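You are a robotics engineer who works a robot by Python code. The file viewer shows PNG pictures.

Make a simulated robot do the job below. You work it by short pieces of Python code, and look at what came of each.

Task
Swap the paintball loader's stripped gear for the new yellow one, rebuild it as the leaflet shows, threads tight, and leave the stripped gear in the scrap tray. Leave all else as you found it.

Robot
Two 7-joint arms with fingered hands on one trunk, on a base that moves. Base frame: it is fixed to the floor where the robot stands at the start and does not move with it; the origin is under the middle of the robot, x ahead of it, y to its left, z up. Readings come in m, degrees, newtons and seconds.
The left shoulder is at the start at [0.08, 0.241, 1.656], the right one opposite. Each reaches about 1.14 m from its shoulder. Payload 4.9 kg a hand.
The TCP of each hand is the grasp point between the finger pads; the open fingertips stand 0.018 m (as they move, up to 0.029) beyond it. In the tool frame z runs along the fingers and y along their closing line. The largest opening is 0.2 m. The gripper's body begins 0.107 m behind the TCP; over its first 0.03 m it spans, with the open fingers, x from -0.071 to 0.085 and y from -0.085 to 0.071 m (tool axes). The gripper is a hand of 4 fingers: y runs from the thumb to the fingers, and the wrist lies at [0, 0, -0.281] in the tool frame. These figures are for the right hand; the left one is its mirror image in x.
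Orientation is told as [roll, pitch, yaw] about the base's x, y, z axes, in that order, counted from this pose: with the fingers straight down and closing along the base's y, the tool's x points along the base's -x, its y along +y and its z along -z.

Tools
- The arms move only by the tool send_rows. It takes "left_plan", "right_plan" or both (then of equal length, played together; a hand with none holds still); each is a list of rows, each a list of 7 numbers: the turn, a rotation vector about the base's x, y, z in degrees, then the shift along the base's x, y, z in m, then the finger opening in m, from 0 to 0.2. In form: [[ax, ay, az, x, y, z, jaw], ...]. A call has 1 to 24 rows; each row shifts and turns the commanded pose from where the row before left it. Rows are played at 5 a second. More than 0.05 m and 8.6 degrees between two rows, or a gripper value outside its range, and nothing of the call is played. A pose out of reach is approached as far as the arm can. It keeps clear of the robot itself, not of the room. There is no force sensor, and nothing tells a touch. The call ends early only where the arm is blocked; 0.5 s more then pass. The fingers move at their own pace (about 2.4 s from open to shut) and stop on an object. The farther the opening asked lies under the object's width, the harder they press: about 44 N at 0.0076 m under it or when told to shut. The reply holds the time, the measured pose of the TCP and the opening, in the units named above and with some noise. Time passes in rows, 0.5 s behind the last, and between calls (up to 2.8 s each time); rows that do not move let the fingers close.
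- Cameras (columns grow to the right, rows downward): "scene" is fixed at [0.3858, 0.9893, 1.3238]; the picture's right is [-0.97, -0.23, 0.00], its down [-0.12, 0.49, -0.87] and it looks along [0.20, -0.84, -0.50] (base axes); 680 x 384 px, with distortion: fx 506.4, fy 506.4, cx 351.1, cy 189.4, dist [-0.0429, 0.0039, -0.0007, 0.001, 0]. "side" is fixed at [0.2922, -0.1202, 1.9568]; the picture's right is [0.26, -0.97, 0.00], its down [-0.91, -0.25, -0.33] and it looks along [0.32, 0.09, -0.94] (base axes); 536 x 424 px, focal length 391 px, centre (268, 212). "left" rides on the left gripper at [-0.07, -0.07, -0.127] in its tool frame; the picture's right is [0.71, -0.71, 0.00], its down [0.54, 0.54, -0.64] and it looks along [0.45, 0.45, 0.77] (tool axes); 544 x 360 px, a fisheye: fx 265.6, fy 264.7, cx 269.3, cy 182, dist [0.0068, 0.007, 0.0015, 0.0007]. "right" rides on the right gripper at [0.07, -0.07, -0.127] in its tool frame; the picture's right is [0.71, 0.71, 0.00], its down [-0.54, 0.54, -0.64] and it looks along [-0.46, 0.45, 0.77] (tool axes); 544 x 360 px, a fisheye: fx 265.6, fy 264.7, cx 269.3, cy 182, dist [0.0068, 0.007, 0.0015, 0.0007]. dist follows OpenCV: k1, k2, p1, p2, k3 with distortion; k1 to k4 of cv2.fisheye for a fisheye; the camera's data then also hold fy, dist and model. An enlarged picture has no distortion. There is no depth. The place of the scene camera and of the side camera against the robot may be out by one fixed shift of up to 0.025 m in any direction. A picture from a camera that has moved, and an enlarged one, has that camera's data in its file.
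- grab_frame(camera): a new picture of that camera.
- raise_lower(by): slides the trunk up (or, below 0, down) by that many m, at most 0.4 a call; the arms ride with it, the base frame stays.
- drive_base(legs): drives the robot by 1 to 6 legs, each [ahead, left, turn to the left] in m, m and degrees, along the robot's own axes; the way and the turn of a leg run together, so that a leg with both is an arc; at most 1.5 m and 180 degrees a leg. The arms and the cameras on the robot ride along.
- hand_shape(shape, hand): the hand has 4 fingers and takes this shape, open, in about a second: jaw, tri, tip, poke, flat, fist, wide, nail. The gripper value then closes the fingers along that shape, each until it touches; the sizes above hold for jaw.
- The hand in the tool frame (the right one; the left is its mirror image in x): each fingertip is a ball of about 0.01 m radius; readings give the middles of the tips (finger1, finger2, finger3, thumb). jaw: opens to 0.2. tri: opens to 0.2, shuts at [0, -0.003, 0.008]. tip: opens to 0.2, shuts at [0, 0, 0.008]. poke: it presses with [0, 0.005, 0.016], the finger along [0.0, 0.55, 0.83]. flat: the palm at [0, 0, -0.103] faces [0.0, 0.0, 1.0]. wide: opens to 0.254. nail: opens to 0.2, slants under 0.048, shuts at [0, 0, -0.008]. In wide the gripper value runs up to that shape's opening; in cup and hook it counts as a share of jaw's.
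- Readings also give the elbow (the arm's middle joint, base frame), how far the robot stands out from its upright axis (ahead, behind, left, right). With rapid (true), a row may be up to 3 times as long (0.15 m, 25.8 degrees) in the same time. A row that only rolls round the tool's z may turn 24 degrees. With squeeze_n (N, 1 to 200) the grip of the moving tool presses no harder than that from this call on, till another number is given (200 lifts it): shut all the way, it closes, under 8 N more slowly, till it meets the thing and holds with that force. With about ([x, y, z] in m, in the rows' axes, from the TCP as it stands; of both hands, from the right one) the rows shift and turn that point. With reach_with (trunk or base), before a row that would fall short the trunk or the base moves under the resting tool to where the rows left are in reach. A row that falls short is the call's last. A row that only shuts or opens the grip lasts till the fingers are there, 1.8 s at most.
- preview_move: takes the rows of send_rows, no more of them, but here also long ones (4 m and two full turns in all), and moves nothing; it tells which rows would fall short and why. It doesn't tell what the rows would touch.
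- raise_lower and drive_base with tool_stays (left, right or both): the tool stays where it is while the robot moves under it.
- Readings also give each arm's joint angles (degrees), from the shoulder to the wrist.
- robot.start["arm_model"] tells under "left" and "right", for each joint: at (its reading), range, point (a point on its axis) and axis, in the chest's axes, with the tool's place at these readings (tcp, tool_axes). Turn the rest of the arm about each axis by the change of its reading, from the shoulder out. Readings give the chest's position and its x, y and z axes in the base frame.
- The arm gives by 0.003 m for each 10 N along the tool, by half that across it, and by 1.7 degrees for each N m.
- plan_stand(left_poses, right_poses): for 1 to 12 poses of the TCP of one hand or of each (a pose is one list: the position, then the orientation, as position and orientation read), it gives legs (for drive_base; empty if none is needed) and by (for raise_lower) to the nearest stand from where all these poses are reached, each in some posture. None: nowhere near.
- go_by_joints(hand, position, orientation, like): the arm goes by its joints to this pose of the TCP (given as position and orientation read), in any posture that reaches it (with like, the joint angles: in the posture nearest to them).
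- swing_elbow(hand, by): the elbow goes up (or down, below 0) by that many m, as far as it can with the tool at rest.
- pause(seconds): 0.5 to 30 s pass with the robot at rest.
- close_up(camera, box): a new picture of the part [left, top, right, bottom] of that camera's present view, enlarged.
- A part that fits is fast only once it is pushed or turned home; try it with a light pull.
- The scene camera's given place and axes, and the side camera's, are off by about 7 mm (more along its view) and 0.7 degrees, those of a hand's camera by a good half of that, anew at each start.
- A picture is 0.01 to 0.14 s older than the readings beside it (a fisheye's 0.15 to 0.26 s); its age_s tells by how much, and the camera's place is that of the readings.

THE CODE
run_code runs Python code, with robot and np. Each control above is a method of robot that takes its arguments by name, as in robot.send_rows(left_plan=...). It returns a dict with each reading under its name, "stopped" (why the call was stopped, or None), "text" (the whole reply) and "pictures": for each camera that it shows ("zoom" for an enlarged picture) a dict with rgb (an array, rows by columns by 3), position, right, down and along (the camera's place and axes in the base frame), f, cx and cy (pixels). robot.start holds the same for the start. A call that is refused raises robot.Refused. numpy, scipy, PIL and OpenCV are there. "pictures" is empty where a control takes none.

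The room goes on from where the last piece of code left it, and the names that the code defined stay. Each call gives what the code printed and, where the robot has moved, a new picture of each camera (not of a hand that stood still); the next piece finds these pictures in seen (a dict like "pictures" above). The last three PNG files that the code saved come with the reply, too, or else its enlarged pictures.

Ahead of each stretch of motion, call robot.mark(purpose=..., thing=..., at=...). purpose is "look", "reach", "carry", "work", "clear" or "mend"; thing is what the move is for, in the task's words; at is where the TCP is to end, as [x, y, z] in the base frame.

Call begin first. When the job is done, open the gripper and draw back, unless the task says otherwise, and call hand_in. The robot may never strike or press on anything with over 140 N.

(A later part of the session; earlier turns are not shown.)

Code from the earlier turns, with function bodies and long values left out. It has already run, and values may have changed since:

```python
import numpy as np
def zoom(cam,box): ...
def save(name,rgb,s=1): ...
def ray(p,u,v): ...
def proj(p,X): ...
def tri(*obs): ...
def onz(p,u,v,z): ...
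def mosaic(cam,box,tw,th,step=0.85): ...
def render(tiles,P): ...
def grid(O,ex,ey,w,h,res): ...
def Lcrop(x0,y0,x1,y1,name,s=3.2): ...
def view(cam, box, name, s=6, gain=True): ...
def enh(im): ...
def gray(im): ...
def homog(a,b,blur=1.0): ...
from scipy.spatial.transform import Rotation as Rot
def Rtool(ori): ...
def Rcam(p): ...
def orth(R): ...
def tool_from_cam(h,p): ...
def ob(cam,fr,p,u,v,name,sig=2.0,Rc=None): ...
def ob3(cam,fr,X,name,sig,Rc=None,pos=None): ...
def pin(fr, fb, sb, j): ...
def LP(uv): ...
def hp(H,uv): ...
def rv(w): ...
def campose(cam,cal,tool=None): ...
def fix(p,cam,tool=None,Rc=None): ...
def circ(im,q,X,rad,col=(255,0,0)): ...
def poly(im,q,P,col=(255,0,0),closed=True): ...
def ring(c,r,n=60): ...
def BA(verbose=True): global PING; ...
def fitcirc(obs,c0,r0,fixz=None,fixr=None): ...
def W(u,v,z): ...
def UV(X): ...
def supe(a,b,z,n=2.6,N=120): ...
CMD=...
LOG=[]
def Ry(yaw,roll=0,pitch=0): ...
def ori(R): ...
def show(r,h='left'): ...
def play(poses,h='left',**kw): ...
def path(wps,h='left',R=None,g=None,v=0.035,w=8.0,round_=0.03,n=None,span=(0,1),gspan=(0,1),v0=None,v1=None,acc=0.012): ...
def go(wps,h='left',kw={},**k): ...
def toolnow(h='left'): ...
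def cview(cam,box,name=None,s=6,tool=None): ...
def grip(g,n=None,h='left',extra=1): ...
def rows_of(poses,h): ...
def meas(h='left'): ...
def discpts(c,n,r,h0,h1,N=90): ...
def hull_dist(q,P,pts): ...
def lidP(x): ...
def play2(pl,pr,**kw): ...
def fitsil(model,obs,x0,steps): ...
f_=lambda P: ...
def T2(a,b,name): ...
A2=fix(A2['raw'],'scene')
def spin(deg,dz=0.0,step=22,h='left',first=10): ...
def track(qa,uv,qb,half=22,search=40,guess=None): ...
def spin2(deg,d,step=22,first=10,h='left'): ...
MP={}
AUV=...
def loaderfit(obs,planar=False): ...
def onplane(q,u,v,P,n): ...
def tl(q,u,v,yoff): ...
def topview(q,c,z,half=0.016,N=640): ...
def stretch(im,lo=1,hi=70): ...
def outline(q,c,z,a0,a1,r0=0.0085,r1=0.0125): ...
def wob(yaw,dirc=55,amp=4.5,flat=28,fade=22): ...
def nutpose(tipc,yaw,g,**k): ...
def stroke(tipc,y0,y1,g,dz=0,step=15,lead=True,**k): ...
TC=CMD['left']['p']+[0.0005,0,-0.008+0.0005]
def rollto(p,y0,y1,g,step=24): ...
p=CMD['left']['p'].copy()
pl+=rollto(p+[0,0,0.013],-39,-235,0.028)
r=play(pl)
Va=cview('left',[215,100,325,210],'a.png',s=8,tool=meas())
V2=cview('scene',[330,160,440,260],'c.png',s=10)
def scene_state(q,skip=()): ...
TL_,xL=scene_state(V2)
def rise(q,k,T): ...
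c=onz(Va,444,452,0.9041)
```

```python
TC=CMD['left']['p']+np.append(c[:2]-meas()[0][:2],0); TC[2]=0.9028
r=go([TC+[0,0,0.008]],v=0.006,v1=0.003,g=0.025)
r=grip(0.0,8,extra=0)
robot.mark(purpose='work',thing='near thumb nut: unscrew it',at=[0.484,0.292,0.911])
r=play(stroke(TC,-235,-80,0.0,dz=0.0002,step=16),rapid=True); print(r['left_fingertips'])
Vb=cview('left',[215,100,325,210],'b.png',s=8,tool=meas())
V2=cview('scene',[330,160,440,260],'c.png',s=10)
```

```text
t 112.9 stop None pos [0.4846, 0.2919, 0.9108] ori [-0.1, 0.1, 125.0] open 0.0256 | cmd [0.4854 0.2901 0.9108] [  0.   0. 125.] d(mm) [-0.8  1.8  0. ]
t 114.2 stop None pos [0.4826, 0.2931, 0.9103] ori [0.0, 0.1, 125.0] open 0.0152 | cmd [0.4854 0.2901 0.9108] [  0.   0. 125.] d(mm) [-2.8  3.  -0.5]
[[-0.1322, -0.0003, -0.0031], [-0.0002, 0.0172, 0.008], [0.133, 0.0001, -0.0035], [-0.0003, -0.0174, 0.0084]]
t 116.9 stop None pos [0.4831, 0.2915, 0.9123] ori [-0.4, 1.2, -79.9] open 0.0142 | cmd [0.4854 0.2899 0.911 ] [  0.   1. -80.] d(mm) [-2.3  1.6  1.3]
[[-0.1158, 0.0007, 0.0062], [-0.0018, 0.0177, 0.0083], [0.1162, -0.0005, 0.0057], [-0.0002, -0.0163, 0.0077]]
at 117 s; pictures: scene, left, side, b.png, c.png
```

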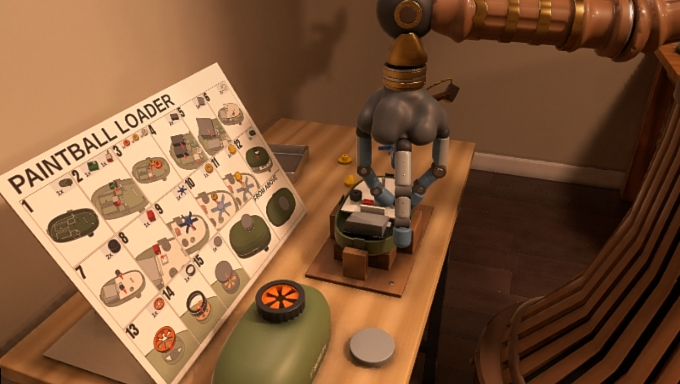

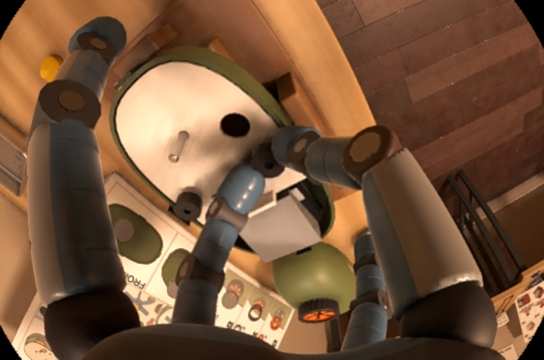

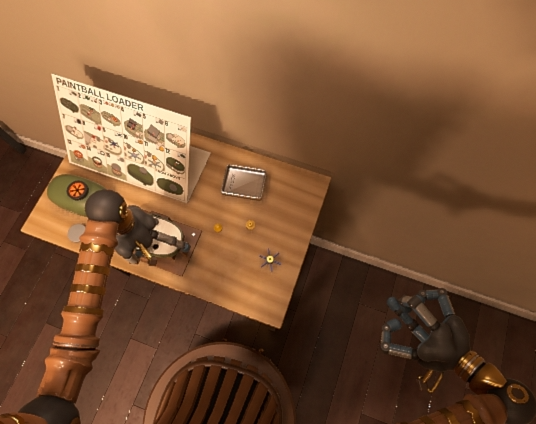

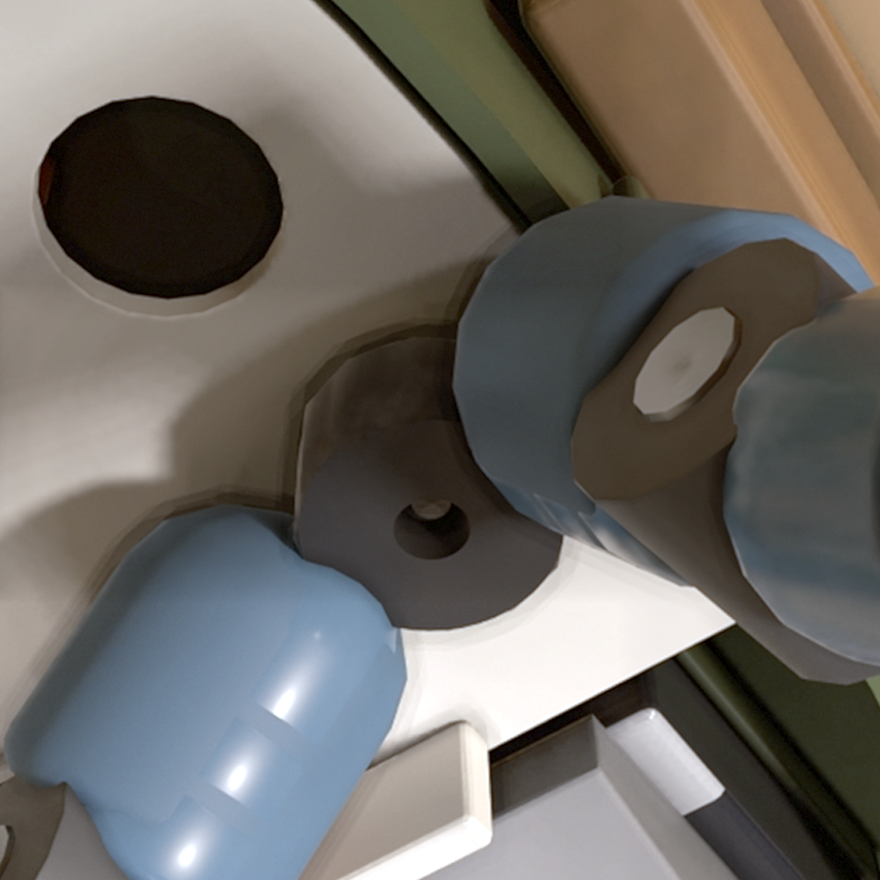

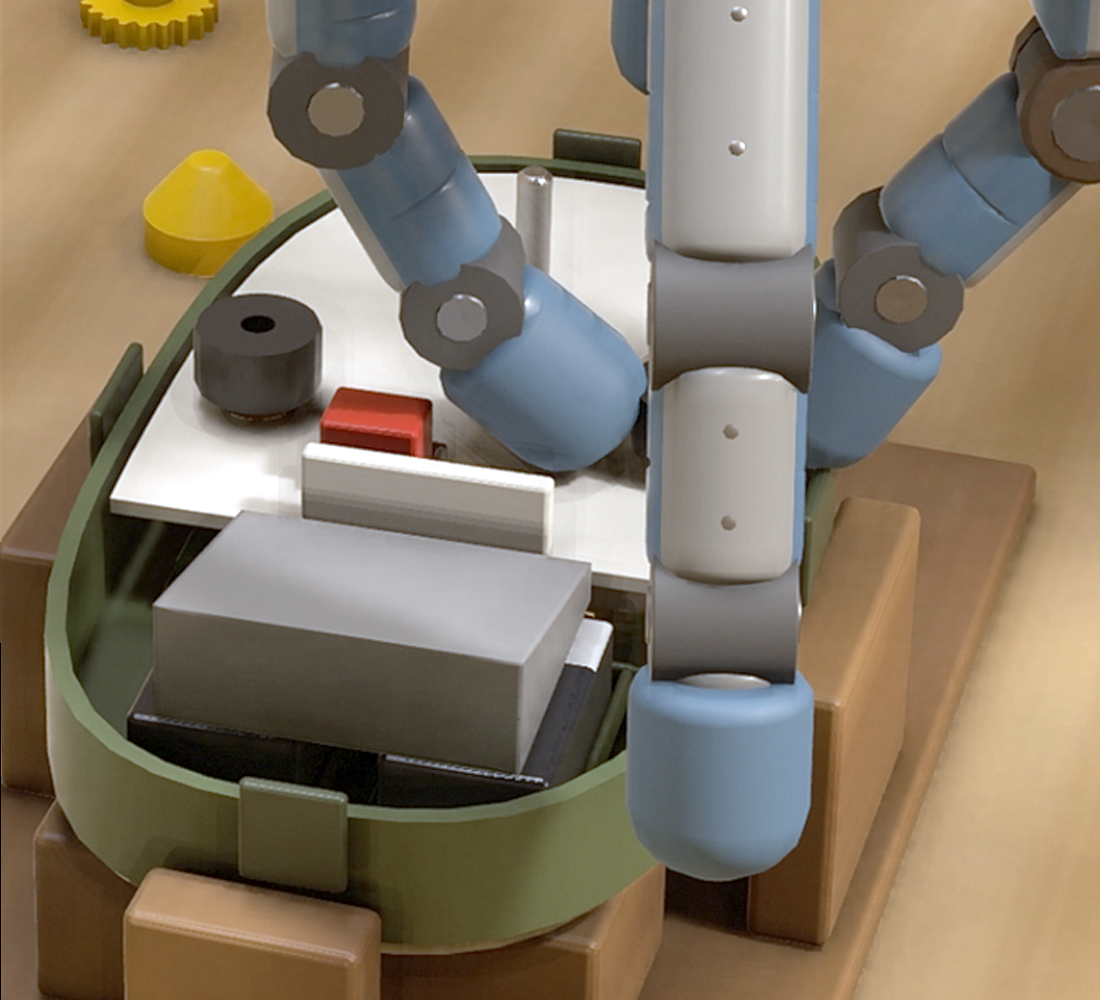

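```python
TC2=TC+[0.0003,0,-0.0003]
r=play(stroke(TC2,-80,72,0.0,dz=0.0003,step=16),rapid=True); print(r['left_fingertips'],r['left_joint angles'])
Vb=cview('left',[215,100,325,210],'a.png',s=8,tool=meas())
r=go([CMD['left']['p']+[0,0,0.003]],n=2); print(r['left_fingertips'])
Vc=cview('left',[215,100,325,210],'b.png',s=8,tool=meas())
V2=cview('scene',[330,160,440,260],'c.png',s=10)
```

```text
t 119.5 stop None pos [0.4835, 0.2919, 0.9105] ori [0.1, -4.4, 72.3] open 0.0155 | cmd [0.4855 0.2895 0.9108] [ 0.  -4.5 72. ] d(mm) [-2.   2.4 -0.3]
[[-0.1158, 0.0007, 0.0062], [-0.0017, 0.0172, 0.008], [0.1162, -0.0005, 0.0057], [-0.0003, -0.0168, 0.0078]] [44.4, -9.6, -34.1, 101.2, -9.3, -91.0, 151.2]
t 120.2 stop None pos [0.4835, 0.2922, 0.9111] ori [0.2, -4.4, 72.0] open 0.015 | cmd [0.4855 0.2895 0.9138] [ 0.  -4.5 72. ] d(mm) [-2.   2.7 -2.7]
[[-0.1158, 0.0007, 0.0062], [-0.0013, 0.017, 0.008], [0.1162, -0.0005, 0.0057], [-0.0003, -0.0168, 0.0078]]
at 120 s; pictures: scene, left, side, a.png, b.png, c.png
```

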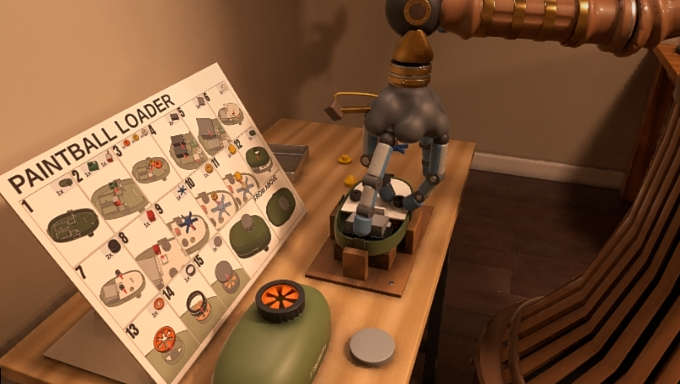

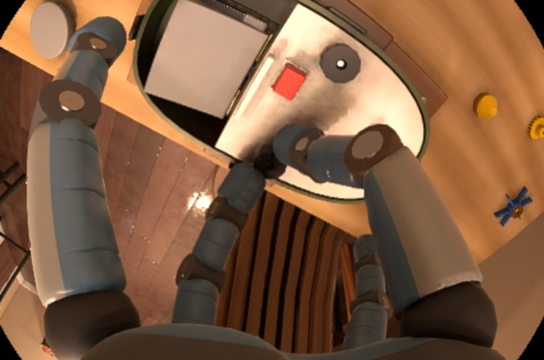

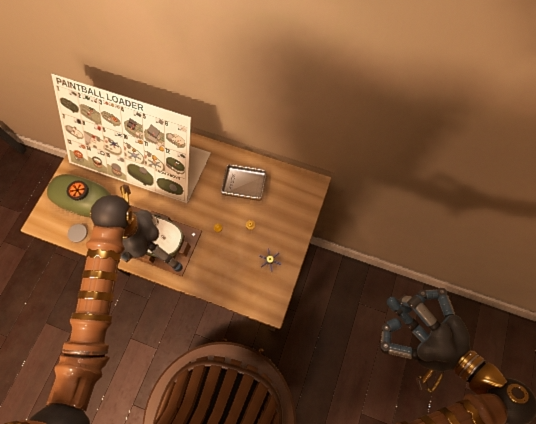

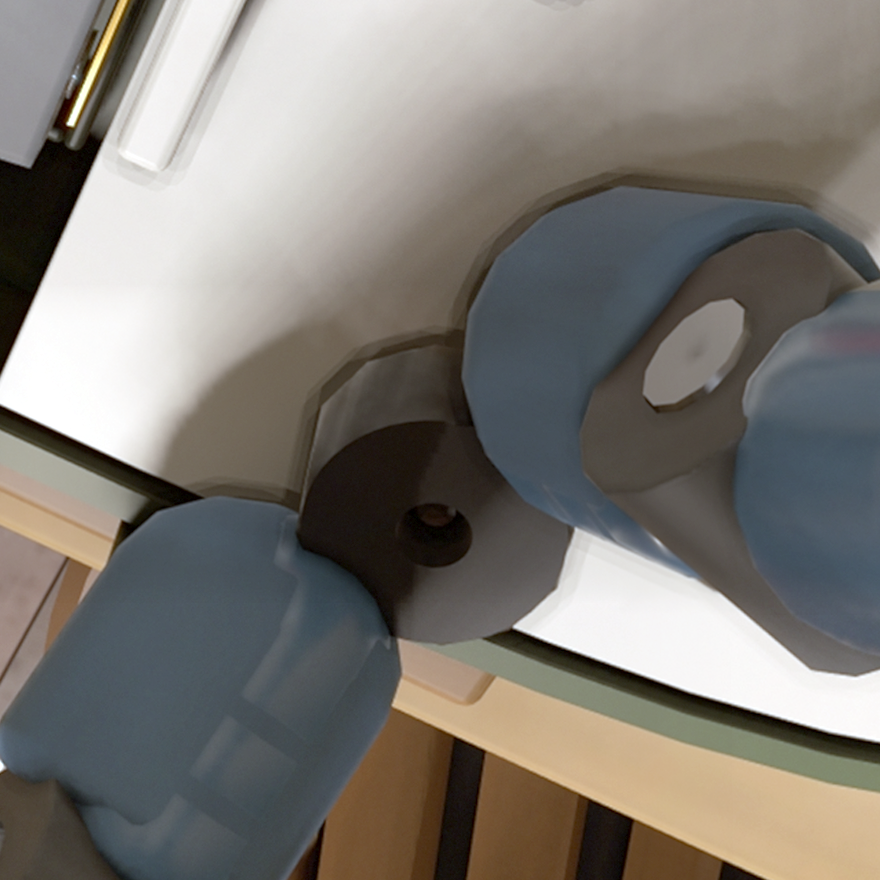

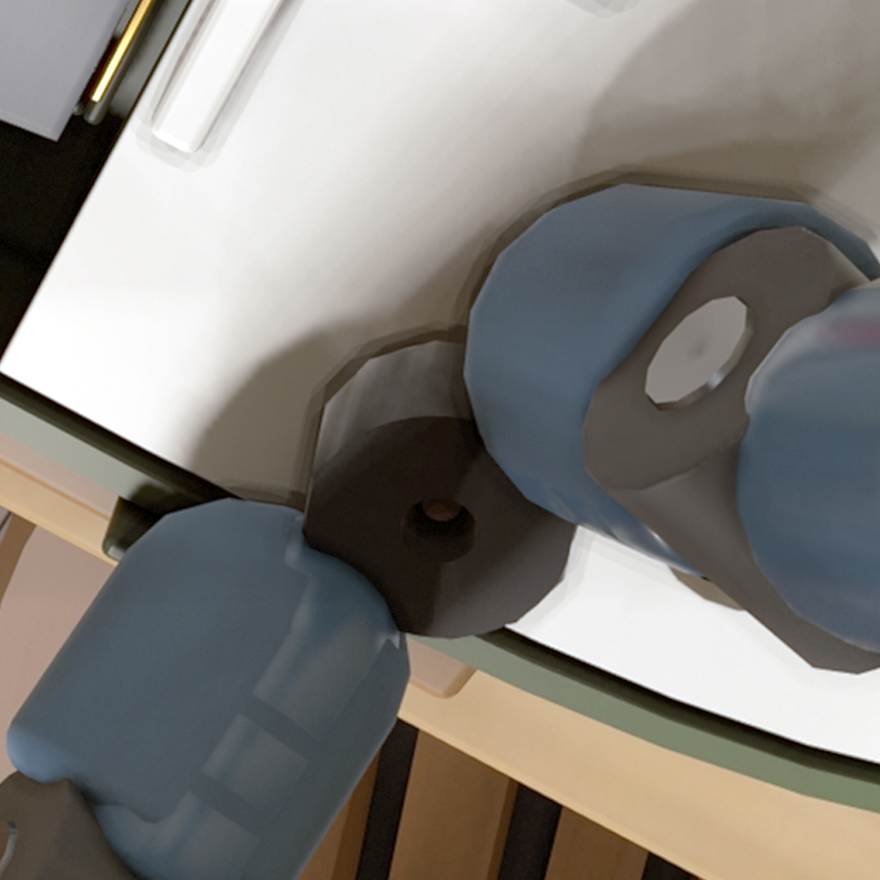

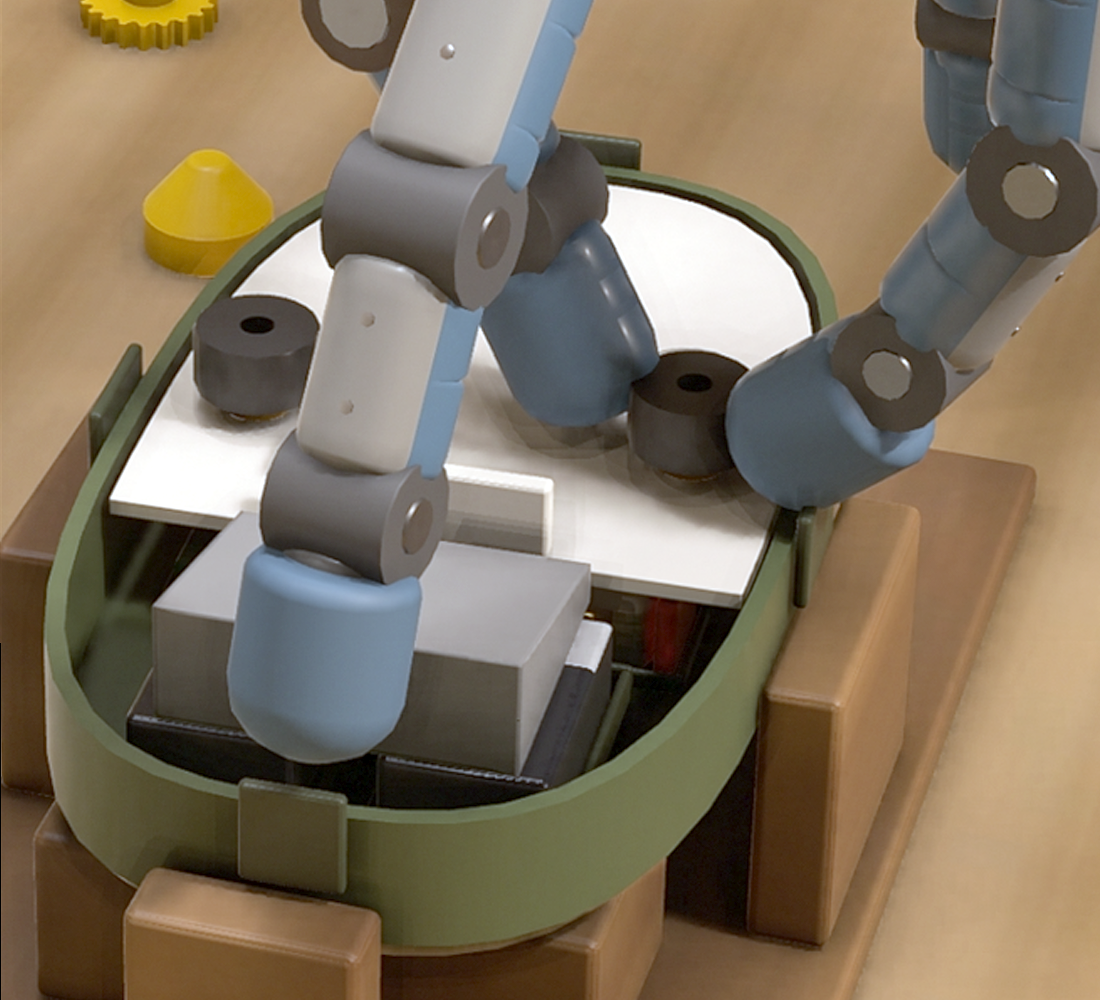

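```python
import inspect
q1=cview('scene',[330,160,440,260],'a.png',10)
q2=cview('side',[100,195,210,280],'b.png',12)
q3=cview('left',[190,70,360,230],'c.png',6,tool=meas())
TL_,x=scene_state(q1); rise(q1,'nutN',TL_); rise(q1,'nutF',TL_)
```

```text
['nutF', 'plateF', 'plateN', 'rampA', 'rampB', 'rampC']
shift mm [-0.2 -0.4 -0. ] rot deg [0.   0.   0.48] rms mm 0.06
nutN at [0.4837 0.2909 0.9035] px [ 0.7 -4.4] rise mm 0.82 0.93
nutF at [0.5553 0.288  0.9038] px [-0.2 -0.1] rise mm 0.02 0.98
at 120 s; pictures: a.png, b.png, c.png
```

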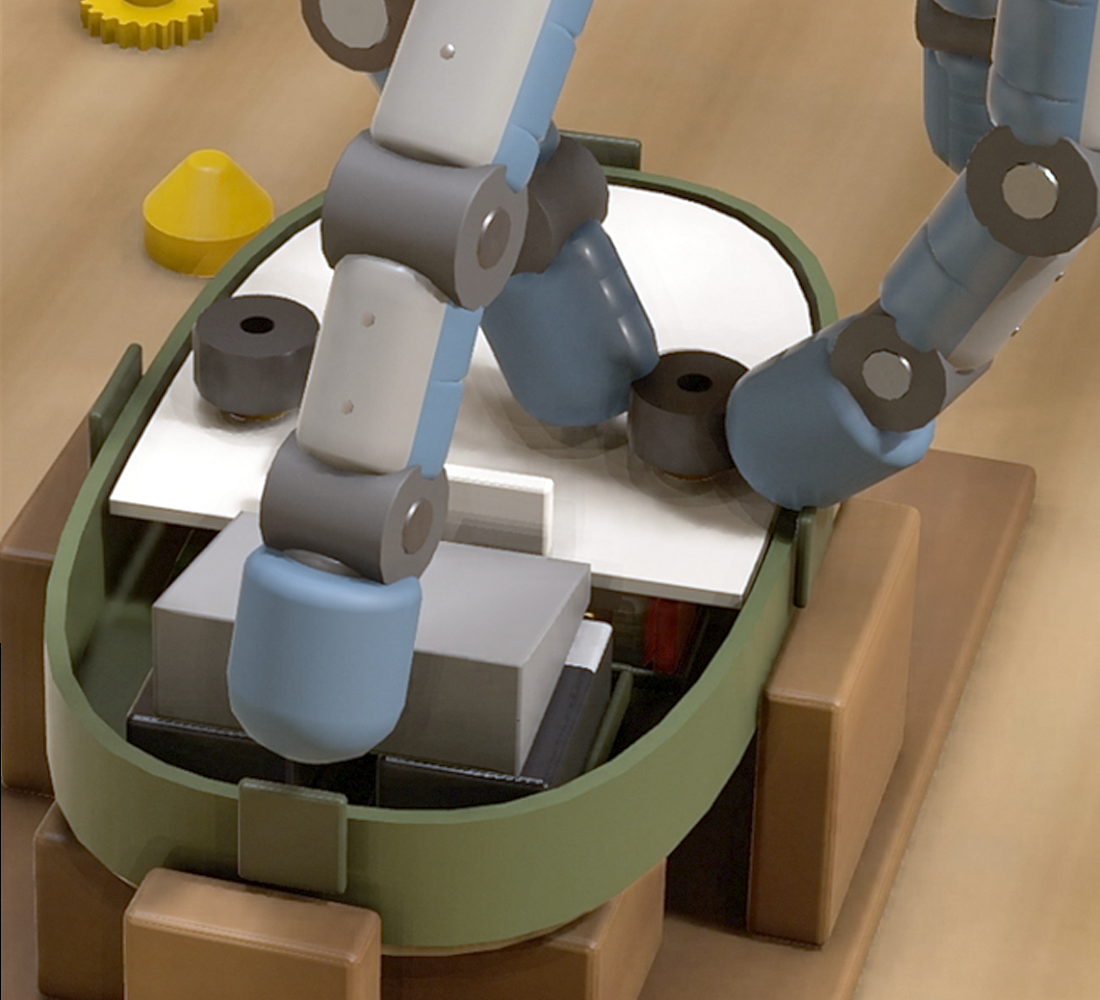

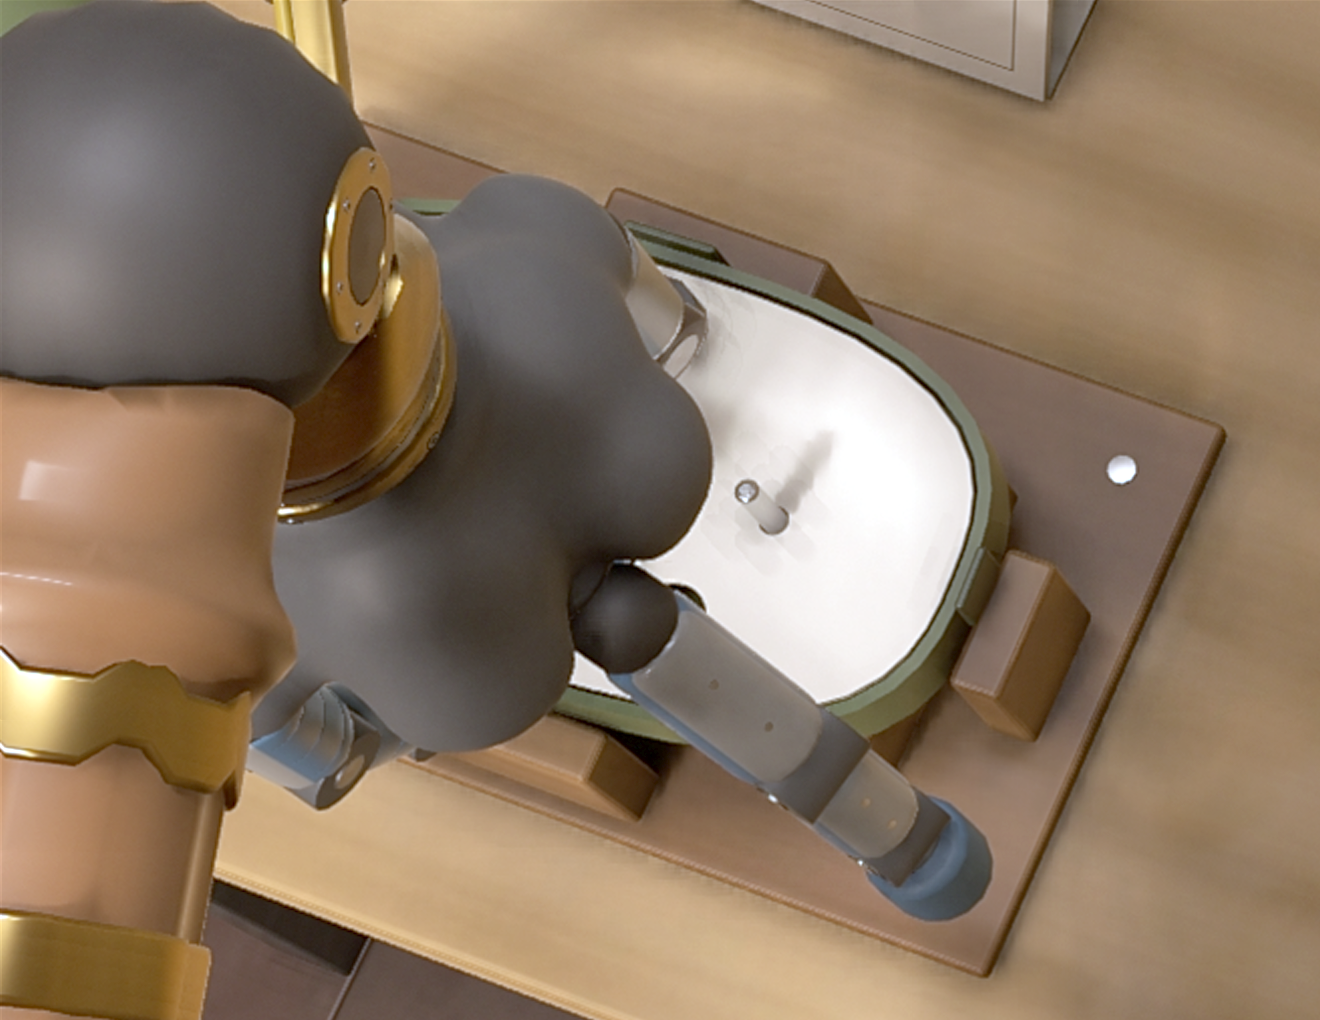

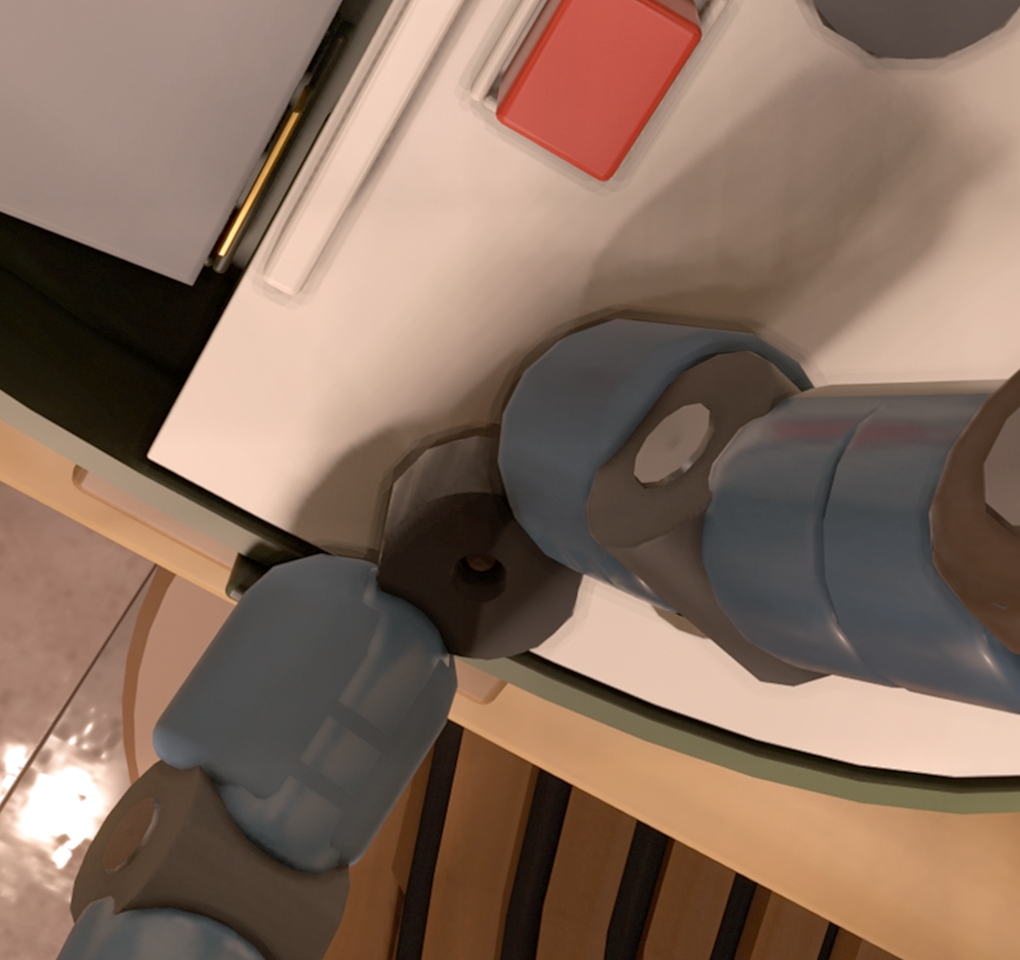

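```python
for h,c,r in LOG[-14:]:
    print(h,c['p'].round(4),c['g'],r['time_s'],r[h+'_position'],r[h+'_orientation'],r[h+'_opening'],(np.array(r[h+'_position'])-c['p']).round(4)*1000, r[h+'_fingertips'][1],r[h+'_fingertips'][3])
print({k:np.round(v,4) for k,v in MP.items()})
```

```text
left [ 0.55   -0.058   0.8252] 0.042 94.5 [0.5485, -0.0561, 0.8229] [-0.2, 3.1, -95.7] 0.0417 [-1.5  1.9 -2.3] [-0.0003, 0.0311, -0.0081] [-0.0008, -0.0303, -0.0074]
left [0.52 0.08 0.97] 0.042 96.6 [0.5188, 0.0823, 0.9687] [0.2, 0.0, -124.8] 0.0417 [-1.2  2.3 -1.3] [-0.0003, 0.0311, -0.0081] [-0.0008, -0.0303, -0.0074]
left [0.4845 0.2906 0.9405] 0.034 100.5 [0.4824, 0.2932, 0.9391] [0.0, 0.1, 168.1] 0.0409 [-2.1  2.6 -1.4] [0.0004, 0.0254, 0.0084] [0.0001, -0.0334, 0.0072]
left [0.485  0.2915 0.9097] 0.03 102.0 [0.4845, 0.2943, 0.9096] [-0.1, -0.2, 173.9] 0.0313 [-0.5  2.8 -0.1] [0.0001, 0.0216, 0.0072] [0.0, -0.0243, 0.0068]
left [0.485  0.2915 0.9097] 0.0 103.7 [0.4844, 0.2942, 0.9092] [-0.1, -0.1, 173.9] 0.0172 [-0.6  2.7 -0.5] [0.0005, 0.0171, 0.0086] [-0.0002, -0.0163, 0.0065]
left [0.485  0.2915 0.91  ] 0.0 105.0 [0.4831, 0.2948, 0.9085] [-0.4, -0.1, -136.2] 0.0169 [-1.9  3.3 -1.5] [-0.0055, 0.0175, 0.0068] [-0.0009, -0.0161, 0.0076]
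left [0.485  0.2915 0.91  ] 0.0148 106.1 [0.4845, 0.2926, 0.9094] [-0.4, -0.2, -136.3] 0.0168 [-0.5  1.1 -0.6] [-0.0028, 0.0173, 0.0084] [-0.0009, -0.0161, 0.0076]
left [0.4855 0.2915 0.911 ] 0.0148 108.6 [0.48, 0.2937, 0.9101] [-0.2, 0.2, -29.8] 0.0168 [-5.5  2.2 -0.9] [0.0052, 0.0136, 0.0059] [0.0003, -0.0168, 0.0071]
left [0.4855 0.2915 0.924 ] 0.028 111.8 [0.4837, 0.2937, 0.9229] [0.4, 0.1, 124.7] 0.0282 [-1.8  2.2 -1.1] [0.0014, 0.0234, 0.0077] [0.0004, -0.024, 0.0083]
left [0.4854 0.2901 0.9108] 0.025 112.9 [0.4846, 0.2919, 0.9108] [-0.1, 0.1, 125.0] 0.0256 [-0.8  1.8  0. ] [0.0001, 0.0234, 0.0084] [-0.0005, -0.0229, 0.0083]
left [0.4854 0.2901 0.9108] 0.0 114.2 [0.4826, 0.2931, 0.9103] [0.0, 0.1, 125.0] 0.0152 [-2.8  3.  -0.5] [-0.0002, 0.0172, 0.008] [-0.0003, -0.0174, 0.0084]
left [0.4854 0.2899 0.911 ] 0.0 116.9 [0.4831, 0.2915, 0.9123] [-0.4, 1.2, -79.9] 0.0142 [-2.3  1.6  1.3] [-0.0018, 0.0177, 0.0083] [-0.0002, -0.0163, 0.0077]
left [0.4855 0.2895 0.9108] 0.0 119.5 [0.4835, 0.2919, 0.9105] [0.1, -4.4, 72.3] 0.0155 [-2.   2.4 -0.3] [-0.0017, 0.0172, 0.008] [-0.0003, -0.0168, 0.0078]
left [0.4855 0.2895 0.9138] 0.0 120.2 [0.4835, 0.2922, 0.9111] [0.2, -4.4, 72.0] 0.015 [-2.   2.7 -2.7] [-0.0013, 0.017, 0.008] [-0.0003, -0.0168, 0.0078]
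{'nutF': array([0.5553, 0.288 , 0.9038]), 'nutN': array([0.4838, 0.2915, 0.9035]), 'plateF': array([0.5721, 0.3217, 0.8891]), 'plateN': array([0.4705, 0.3268, 0.8883]), 'rampA': array([0.5519, 0.3748, 0.9058]), 'rampB': array([0.4965, 0.3777, 0.9054]), 'rampC': array([0.4937, 0.3285, 0.8919]), 'ribF': array([0.5409, 0.3218, 0.9011]), 'ribN': array([0.5014, 0.3233, 0.9011]), 'cone': array([0.5175, 0.248 , 0.9278])}
at 120 s; pictures: none, as the robot has not moved
```

```python
r=robot.grab_frame(camera='left'); print(r['text']); print(r['pictures']['left']['position'])
print(toolnow('left'))
```

```text
taken
[0.5673 0.3274 1.0436]
(array([0.4845, 0.2908, 0.9124]), array([[-0.3081, -0.9511,  0.0223],
       [-0.9482,  0.3089,  0.0743],
       [-0.0776,  0.0017, -0.997 ]]))
at 120 s; pictures: none, as the robot has not moved
```

```python
def backswing(tipc,y0,y1,g,up=0.013,end_up=0.0,step=24,h='left',**k):
    """open, rise, roll from y0 to y1, and come down at tipc (one flowing move; needs rapid)"""
    p0,R0=CMD[h]['p'].copy(),CMD[h]['R'].copy(); t0=p0+R0@np.array([0,0,0.008]); tipc=np.array(tipc,float)
    s=np.sign(y1-y0); n=int(np.ceil((abs(y1-y0)-2*10)/step))
    ys=np.r_[y0,y0+s*10,np.linspace(y0+s*10,y1-s*10,n+1)[1:],y1,y1]
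    hs=np.r_[0.55,1.0,np.ones(n),0.5,0.0]
    out=[(p0,R0,g)]
    w0=np.degrees(Rot.from_matrix(Ry(y0).T@R0).as_rotvec()[1]); w1=wob(y1,**k)
    for i,(y,f) in enumerate(zip(ys,hs)):
        a=i/(len(ys)-1); c=t0*(1-a)+tipc*a; c[2]=(t0[2] if i<2 else tipc[2]+end_up)*(1-f)+(tipc[2]+up)*f
        w=w0*np.clip(1-i/2,0,1)+w1*np.clip((i-(len(ys)-4))/2,0,1)
        R=Ry(y)@rv(np.array([0,np.radians(w),0])); out.append((c-R@np.array([0,0,0.008]),R,g))
    return out
TC=np.array([0.4854,0.2897,0.9035])
ps=backswing(TC,72,-245,0.027)
print(len(ps)); print(np.round(rows_of(ps,'left'),4))
robot.mark(purpose='reach',thing='near thumb nut',at=[0.4845,0.291,0.9115])
r=play(ps,'left',rapid=True)
q1=cview('scene',[330,160,440,260],'a.png',10)
q3=cview('left',[215,100,325,210],'c.png',8,tool=meas())
TL_,x=scene_state(q1); rise(q1,'nutN',TL_); print(r['left_fingertips'],r['left_joint angles'])
```

```text
18
[[  0.       0.       0.       0.       0.       0.       0.027 ]
 [  0.      -0.      -0.       0.       0.       0.0059   0.027 ]
 [ -2.0738   0.8803  -9.9987   0.       0.0003   0.0048   0.027 ]
 [ -1.7496   1.4384 -22.8432   0.0001   0.0003   0.       0.027 ]
 [  0.       0.     -22.8462  -0.      -0.       0.       0.027 ]
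 [  0.       0.     -22.8462  -0.      -0.       0.       0.027 ]
 [  0.       0.     -22.8462  -0.      -0.       0.       0.027 ]
 [  0.       0.     -22.8462  -0.      -0.       0.       0.027 ]
 [  0.       0.     -22.8462  -0.      -0.       0.       0.027 ]
 [  0.       0.     -22.8462  -0.      -0.       0.       0.027 ]
 [  0.       0.     -22.8462  -0.      -0.       0.       0.027 ]
 [  0.       0.     -22.8462  -0.      -0.       0.       0.027 ]
 [  0.       0.     -22.8462  -0.      -0.       0.       0.027 ]
 [  0.       0.     -22.8462  -0.      -0.       0.       0.027 ]
 [  0.       0.     -22.8462  -0.      -0.       0.       0.027 ]
 [  0.       0.     -22.8462  -0.      -0.       0.       0.027 ]
 [  0.       0.     -10.      -0.      -0.      -0.0065   0.027 ]
 [  0.       0.       0.      -0.      -0.      -0.0065   0.027 ]]
t 125.3 stop None pos [0.4835, 0.2924, 0.9103] ori [0.1, -0.1, 115.0] open 0.0272 | cmd [0.4854 0.2897 0.9115] [  0.   0. 115.] d(mm) [-1.9  2.7 -1.2]
['nutF', 'plateF', 'plateN', 'rampA', 'rampC', 'ribF']
shift mm [-0.2 -0.4  0. ] rot deg [0.   0.   0.47] rms mm 0.05
nutN at [0.4837 0.2909 0.9035] px [ 1.1 -4.3] rise mm 0.8 0.95
[[-0.1459, 0.0007, -0.0129], [0.0004, 0.0239, 0.0082], [0.1458, 0.0, -0.0127], [0.0005, -0.0234, 0.0081]] [18.1, -6.6, -9.6, 100.2, -1.2, -93.6, -163.8]
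at 125 s; pictures: scene, left, side, a.png, c.png
```

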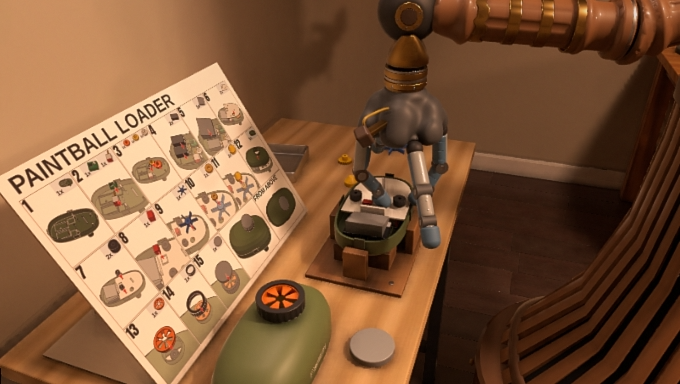

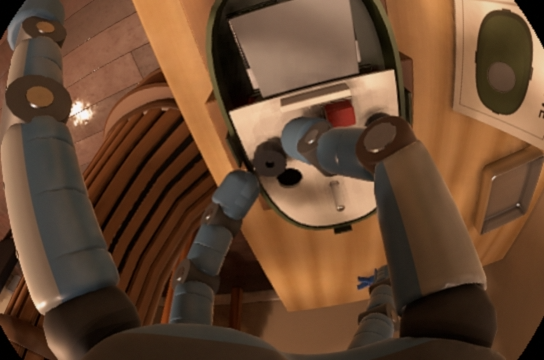

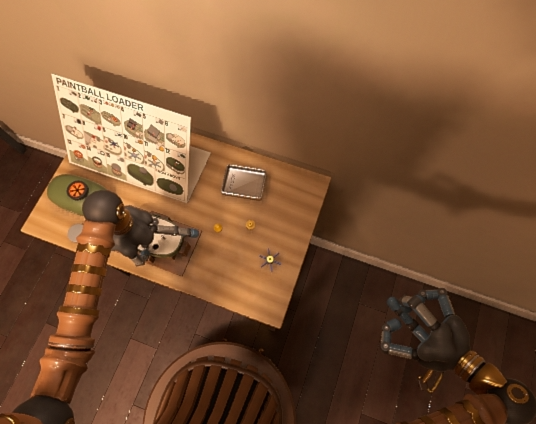

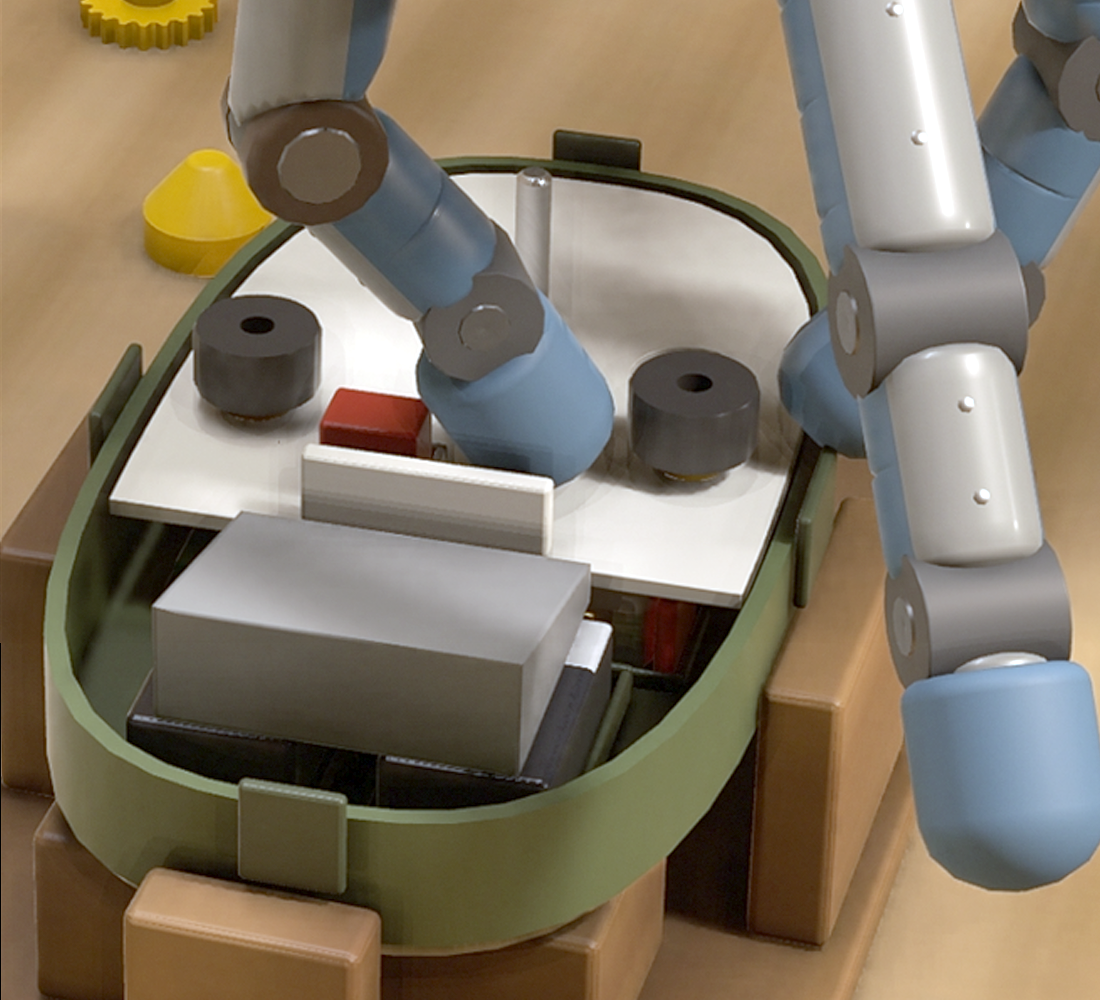

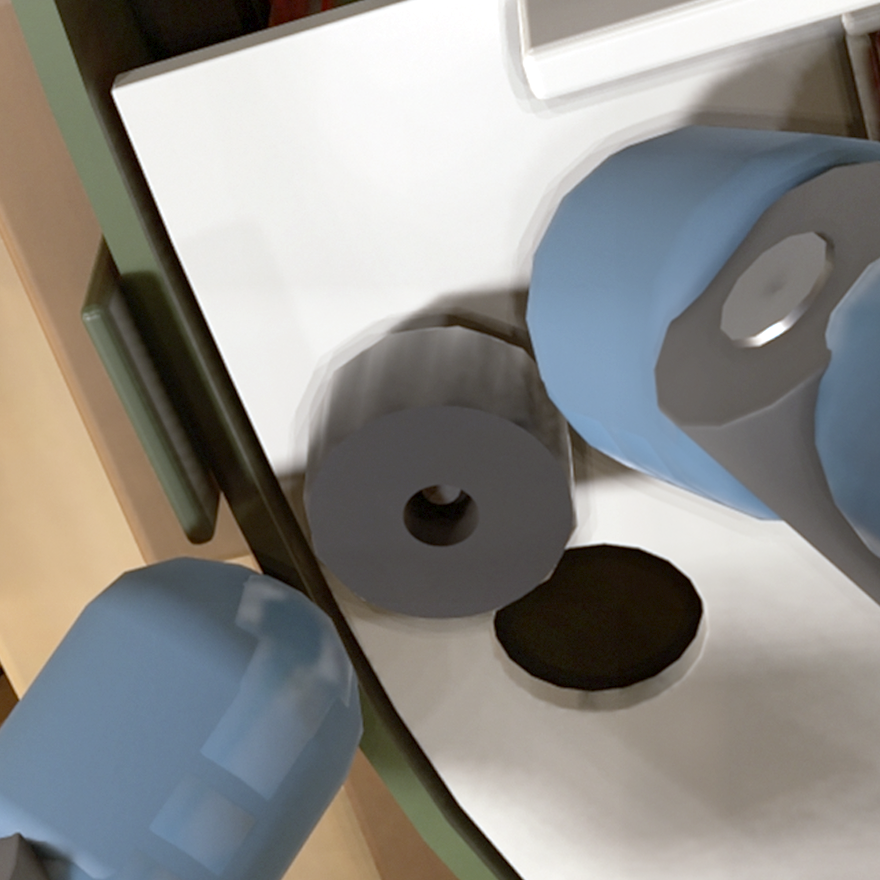

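```python
P=onz(q3,442,513,0.9043); print(P, meas()[0], (P-meas()[0])*1000)
print(proj(q3,meas()[0]+[0,0,-0.006]))
```

```text
[0.4843 0.2943 0.9043] [0.4835 0.2924 0.9103] [ 0.7767  1.9025 -6.    ]
[440.9064 535.2253]
at 125 s; pictures: none, as the robot has not moved
```

```python
robot.mark(purpose='work',thing='near thumb nut',at=[0.4845,0.291,0.914])
T0=np.array([0.4857,0.2908,0.9040])
r=play([nutpose(T0,-245,0.022),nutpose(T0,-245,0.0)],'left',squeeze_n=8)
r=play([nutpose(T0,-245,0.0)],'left'); print(r['left_fingertips'])
ps=stroke(T0,-245,80,0.0,dz=0.0018,step=18)
n=len(ps); ps=[(p+np.array([-0.0002,-0.0012,0])*min(1,2*(i+1)/n),R,g) for i,(p,R,g) in enumerate(ps)]
r=play(ps,'left',rapid=True); print(r['left_fingertips'],r['left_joint angles'])
q1=cview('scene',[330,160,440,260],'a.png',10)
q3=cview('left',[215,100,325,210],'c.png',8,tool=meas())
TL_,x=scene_state(q1); rise(q1,'nutN',TL_)
```

```text
t 126.5 stop None pos [0.4843, 0.2929, 0.9108] ori [0.1, -0.1, 115.1] open 0.025 | cmd [0.4857 0.2908 0.912 ] [  0.   0. 115.] d(mm) [-1.4  2.1 -1.2]
t 126.9 stop None pos [0.4843, 0.2929, 0.9108] ori [0.1, -0.1, 115.1] open 0.025 | cmd [0.4857 0.2908 0.912 ] [  0.   0. 115.] d(mm) [-1.4  2.1 -1.2]
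[[-0.1163, -0.0002, 0.0066], [-0.0004, 0.0184, 0.0048], [0.1172, -0.0009, 0.0046], [0.0001, -0.0174, 0.0065]]
t 131.3 stop None pos [0.4845, 0.2917, 0.9123] ori [0.1, -4.4, 80.1] open 0.022 | cmd [0.4854 0.289  0.9138] [ 0.  -4.5 80. ] d(mm) [-0.9  2.7 -1.5]
[[-0.1161, -0.0001, 0.0061], [-0.0004, 0.0184, 0.0048], [0.1162, -0.0004, 0.0064], [0.0001, -0.0174, 0.0065]] [48.9, -9.6, -38.0, 101.1, -9.9, -91.8, 158.2]
['nutF', 'plateF', 'plateN', 'rampA', 'rampC', 'ribF']
shift mm [-0.1 -0.3  0. ] rot deg [0.  0.  0.5] rms mm 0.05
nutN at [0.4837 0.291  0.9035] px [ 0.8 -8. ] rise mm 1.48 0.93
at 131 s; pictures: scene, left, side, a.png, c.png
```

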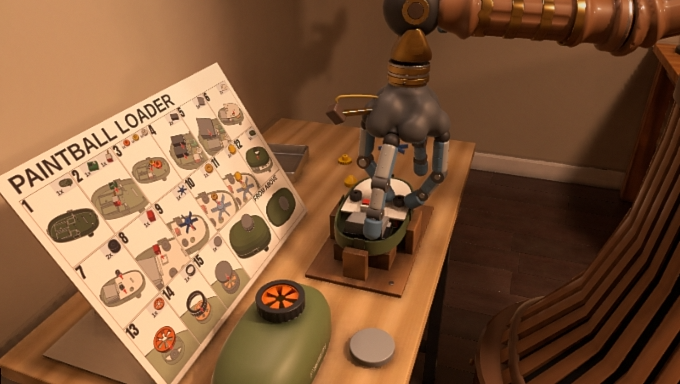

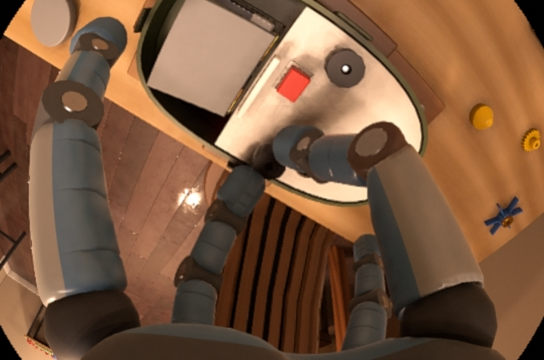

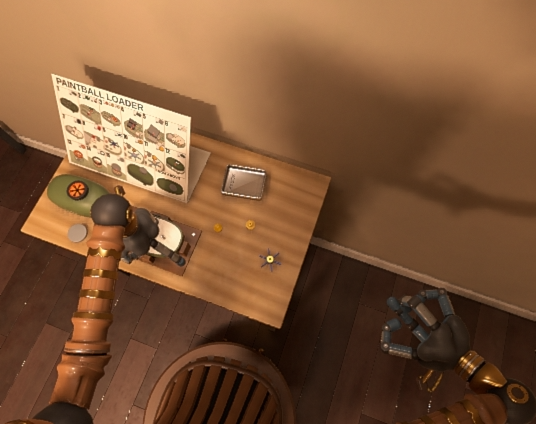

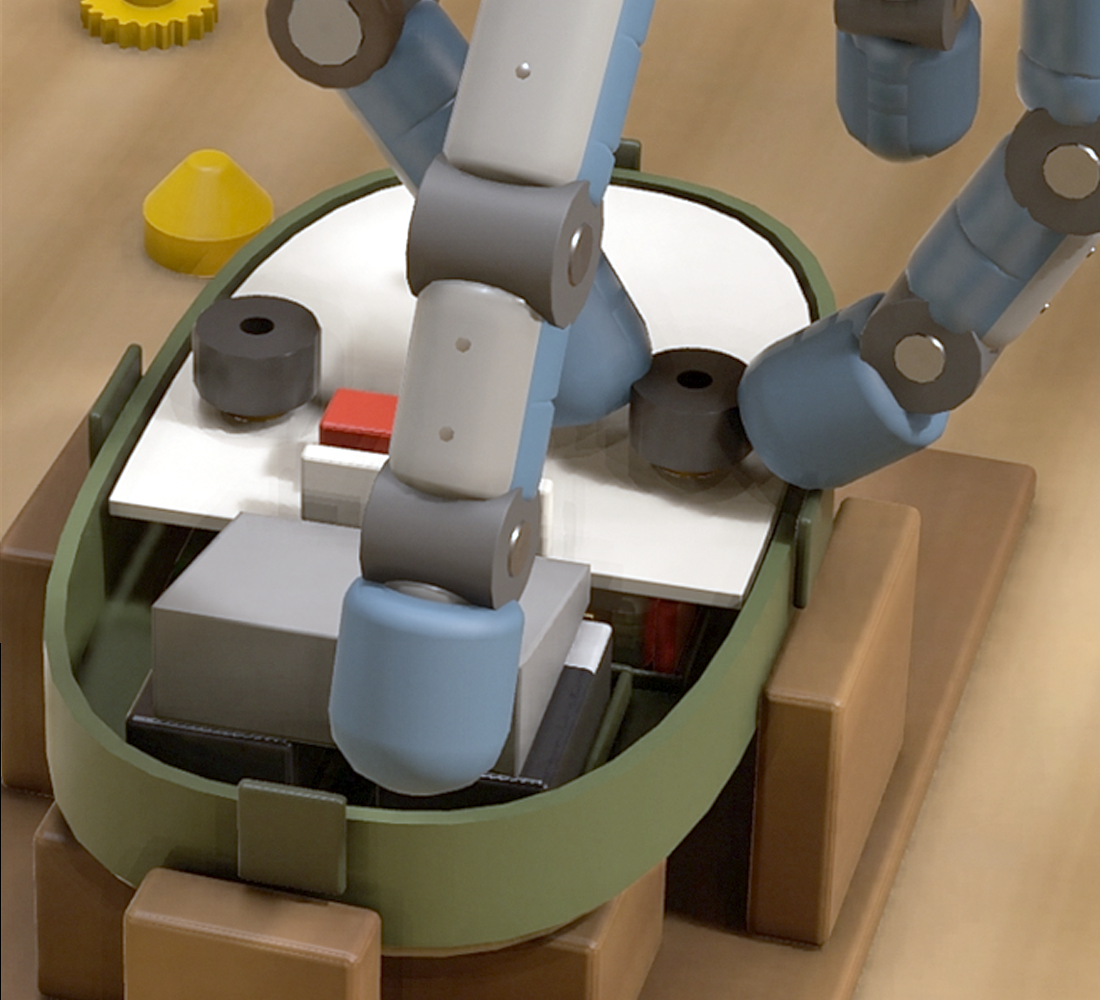

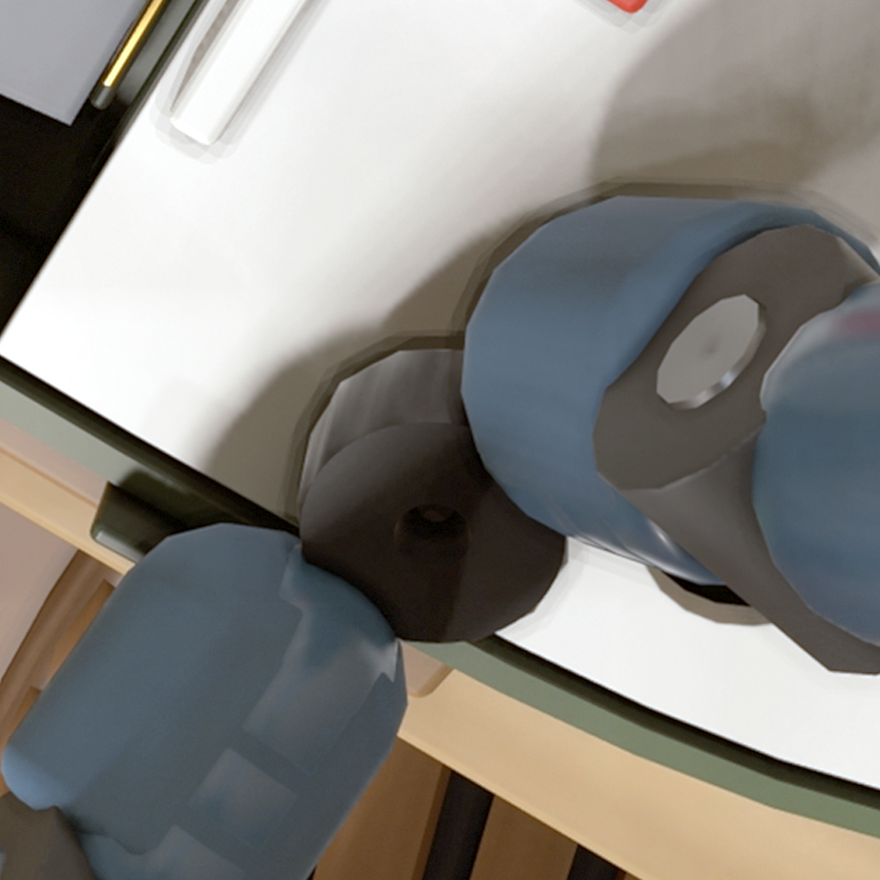

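```python
p=CMD['left']['p'].copy()
r=play([(p+[0,0,0.0015],CMD['left']['R'],0.0),(p+[0,0,0.003],CMD['left']['R'],0.0)],'left'); print(r['left_fingertips'])
q1=cview('scene',[330,160,440,260],'a.png',10)
TL_,x=scene_state(q1); rise(q1,'nutN',TL_)
```

```text
t 132.1 stop None pos [0.485, 0.2918, 0.9144] ori [0.1, -4.4, 79.8] open 0.022 | cmd [0.4854 0.289  0.9168] [ 0.  -4.5 80. ] d(mm) [-0.4  2.8 -2.4]
[[-0.1161, -0.0001, 0.0061], [-0.0004, 0.0184, 0.0048], [0.1162, -0.0004, 0.0064], [-0.0004, -0.0177, 0.0073]]
['nutF', 'plateF', 'plateN', 'rampA', 'rampC', 'ribF']
shift mm [ 0.5 -2.   0. ] rot deg [0.   0.   0.88] rms mm 0.23
nutN at [0.4844 0.289  0.9035] px [  1.8 -10.6] rise mm 1.98 0.94
at 132 s; pictures: scene, side, a.png
```

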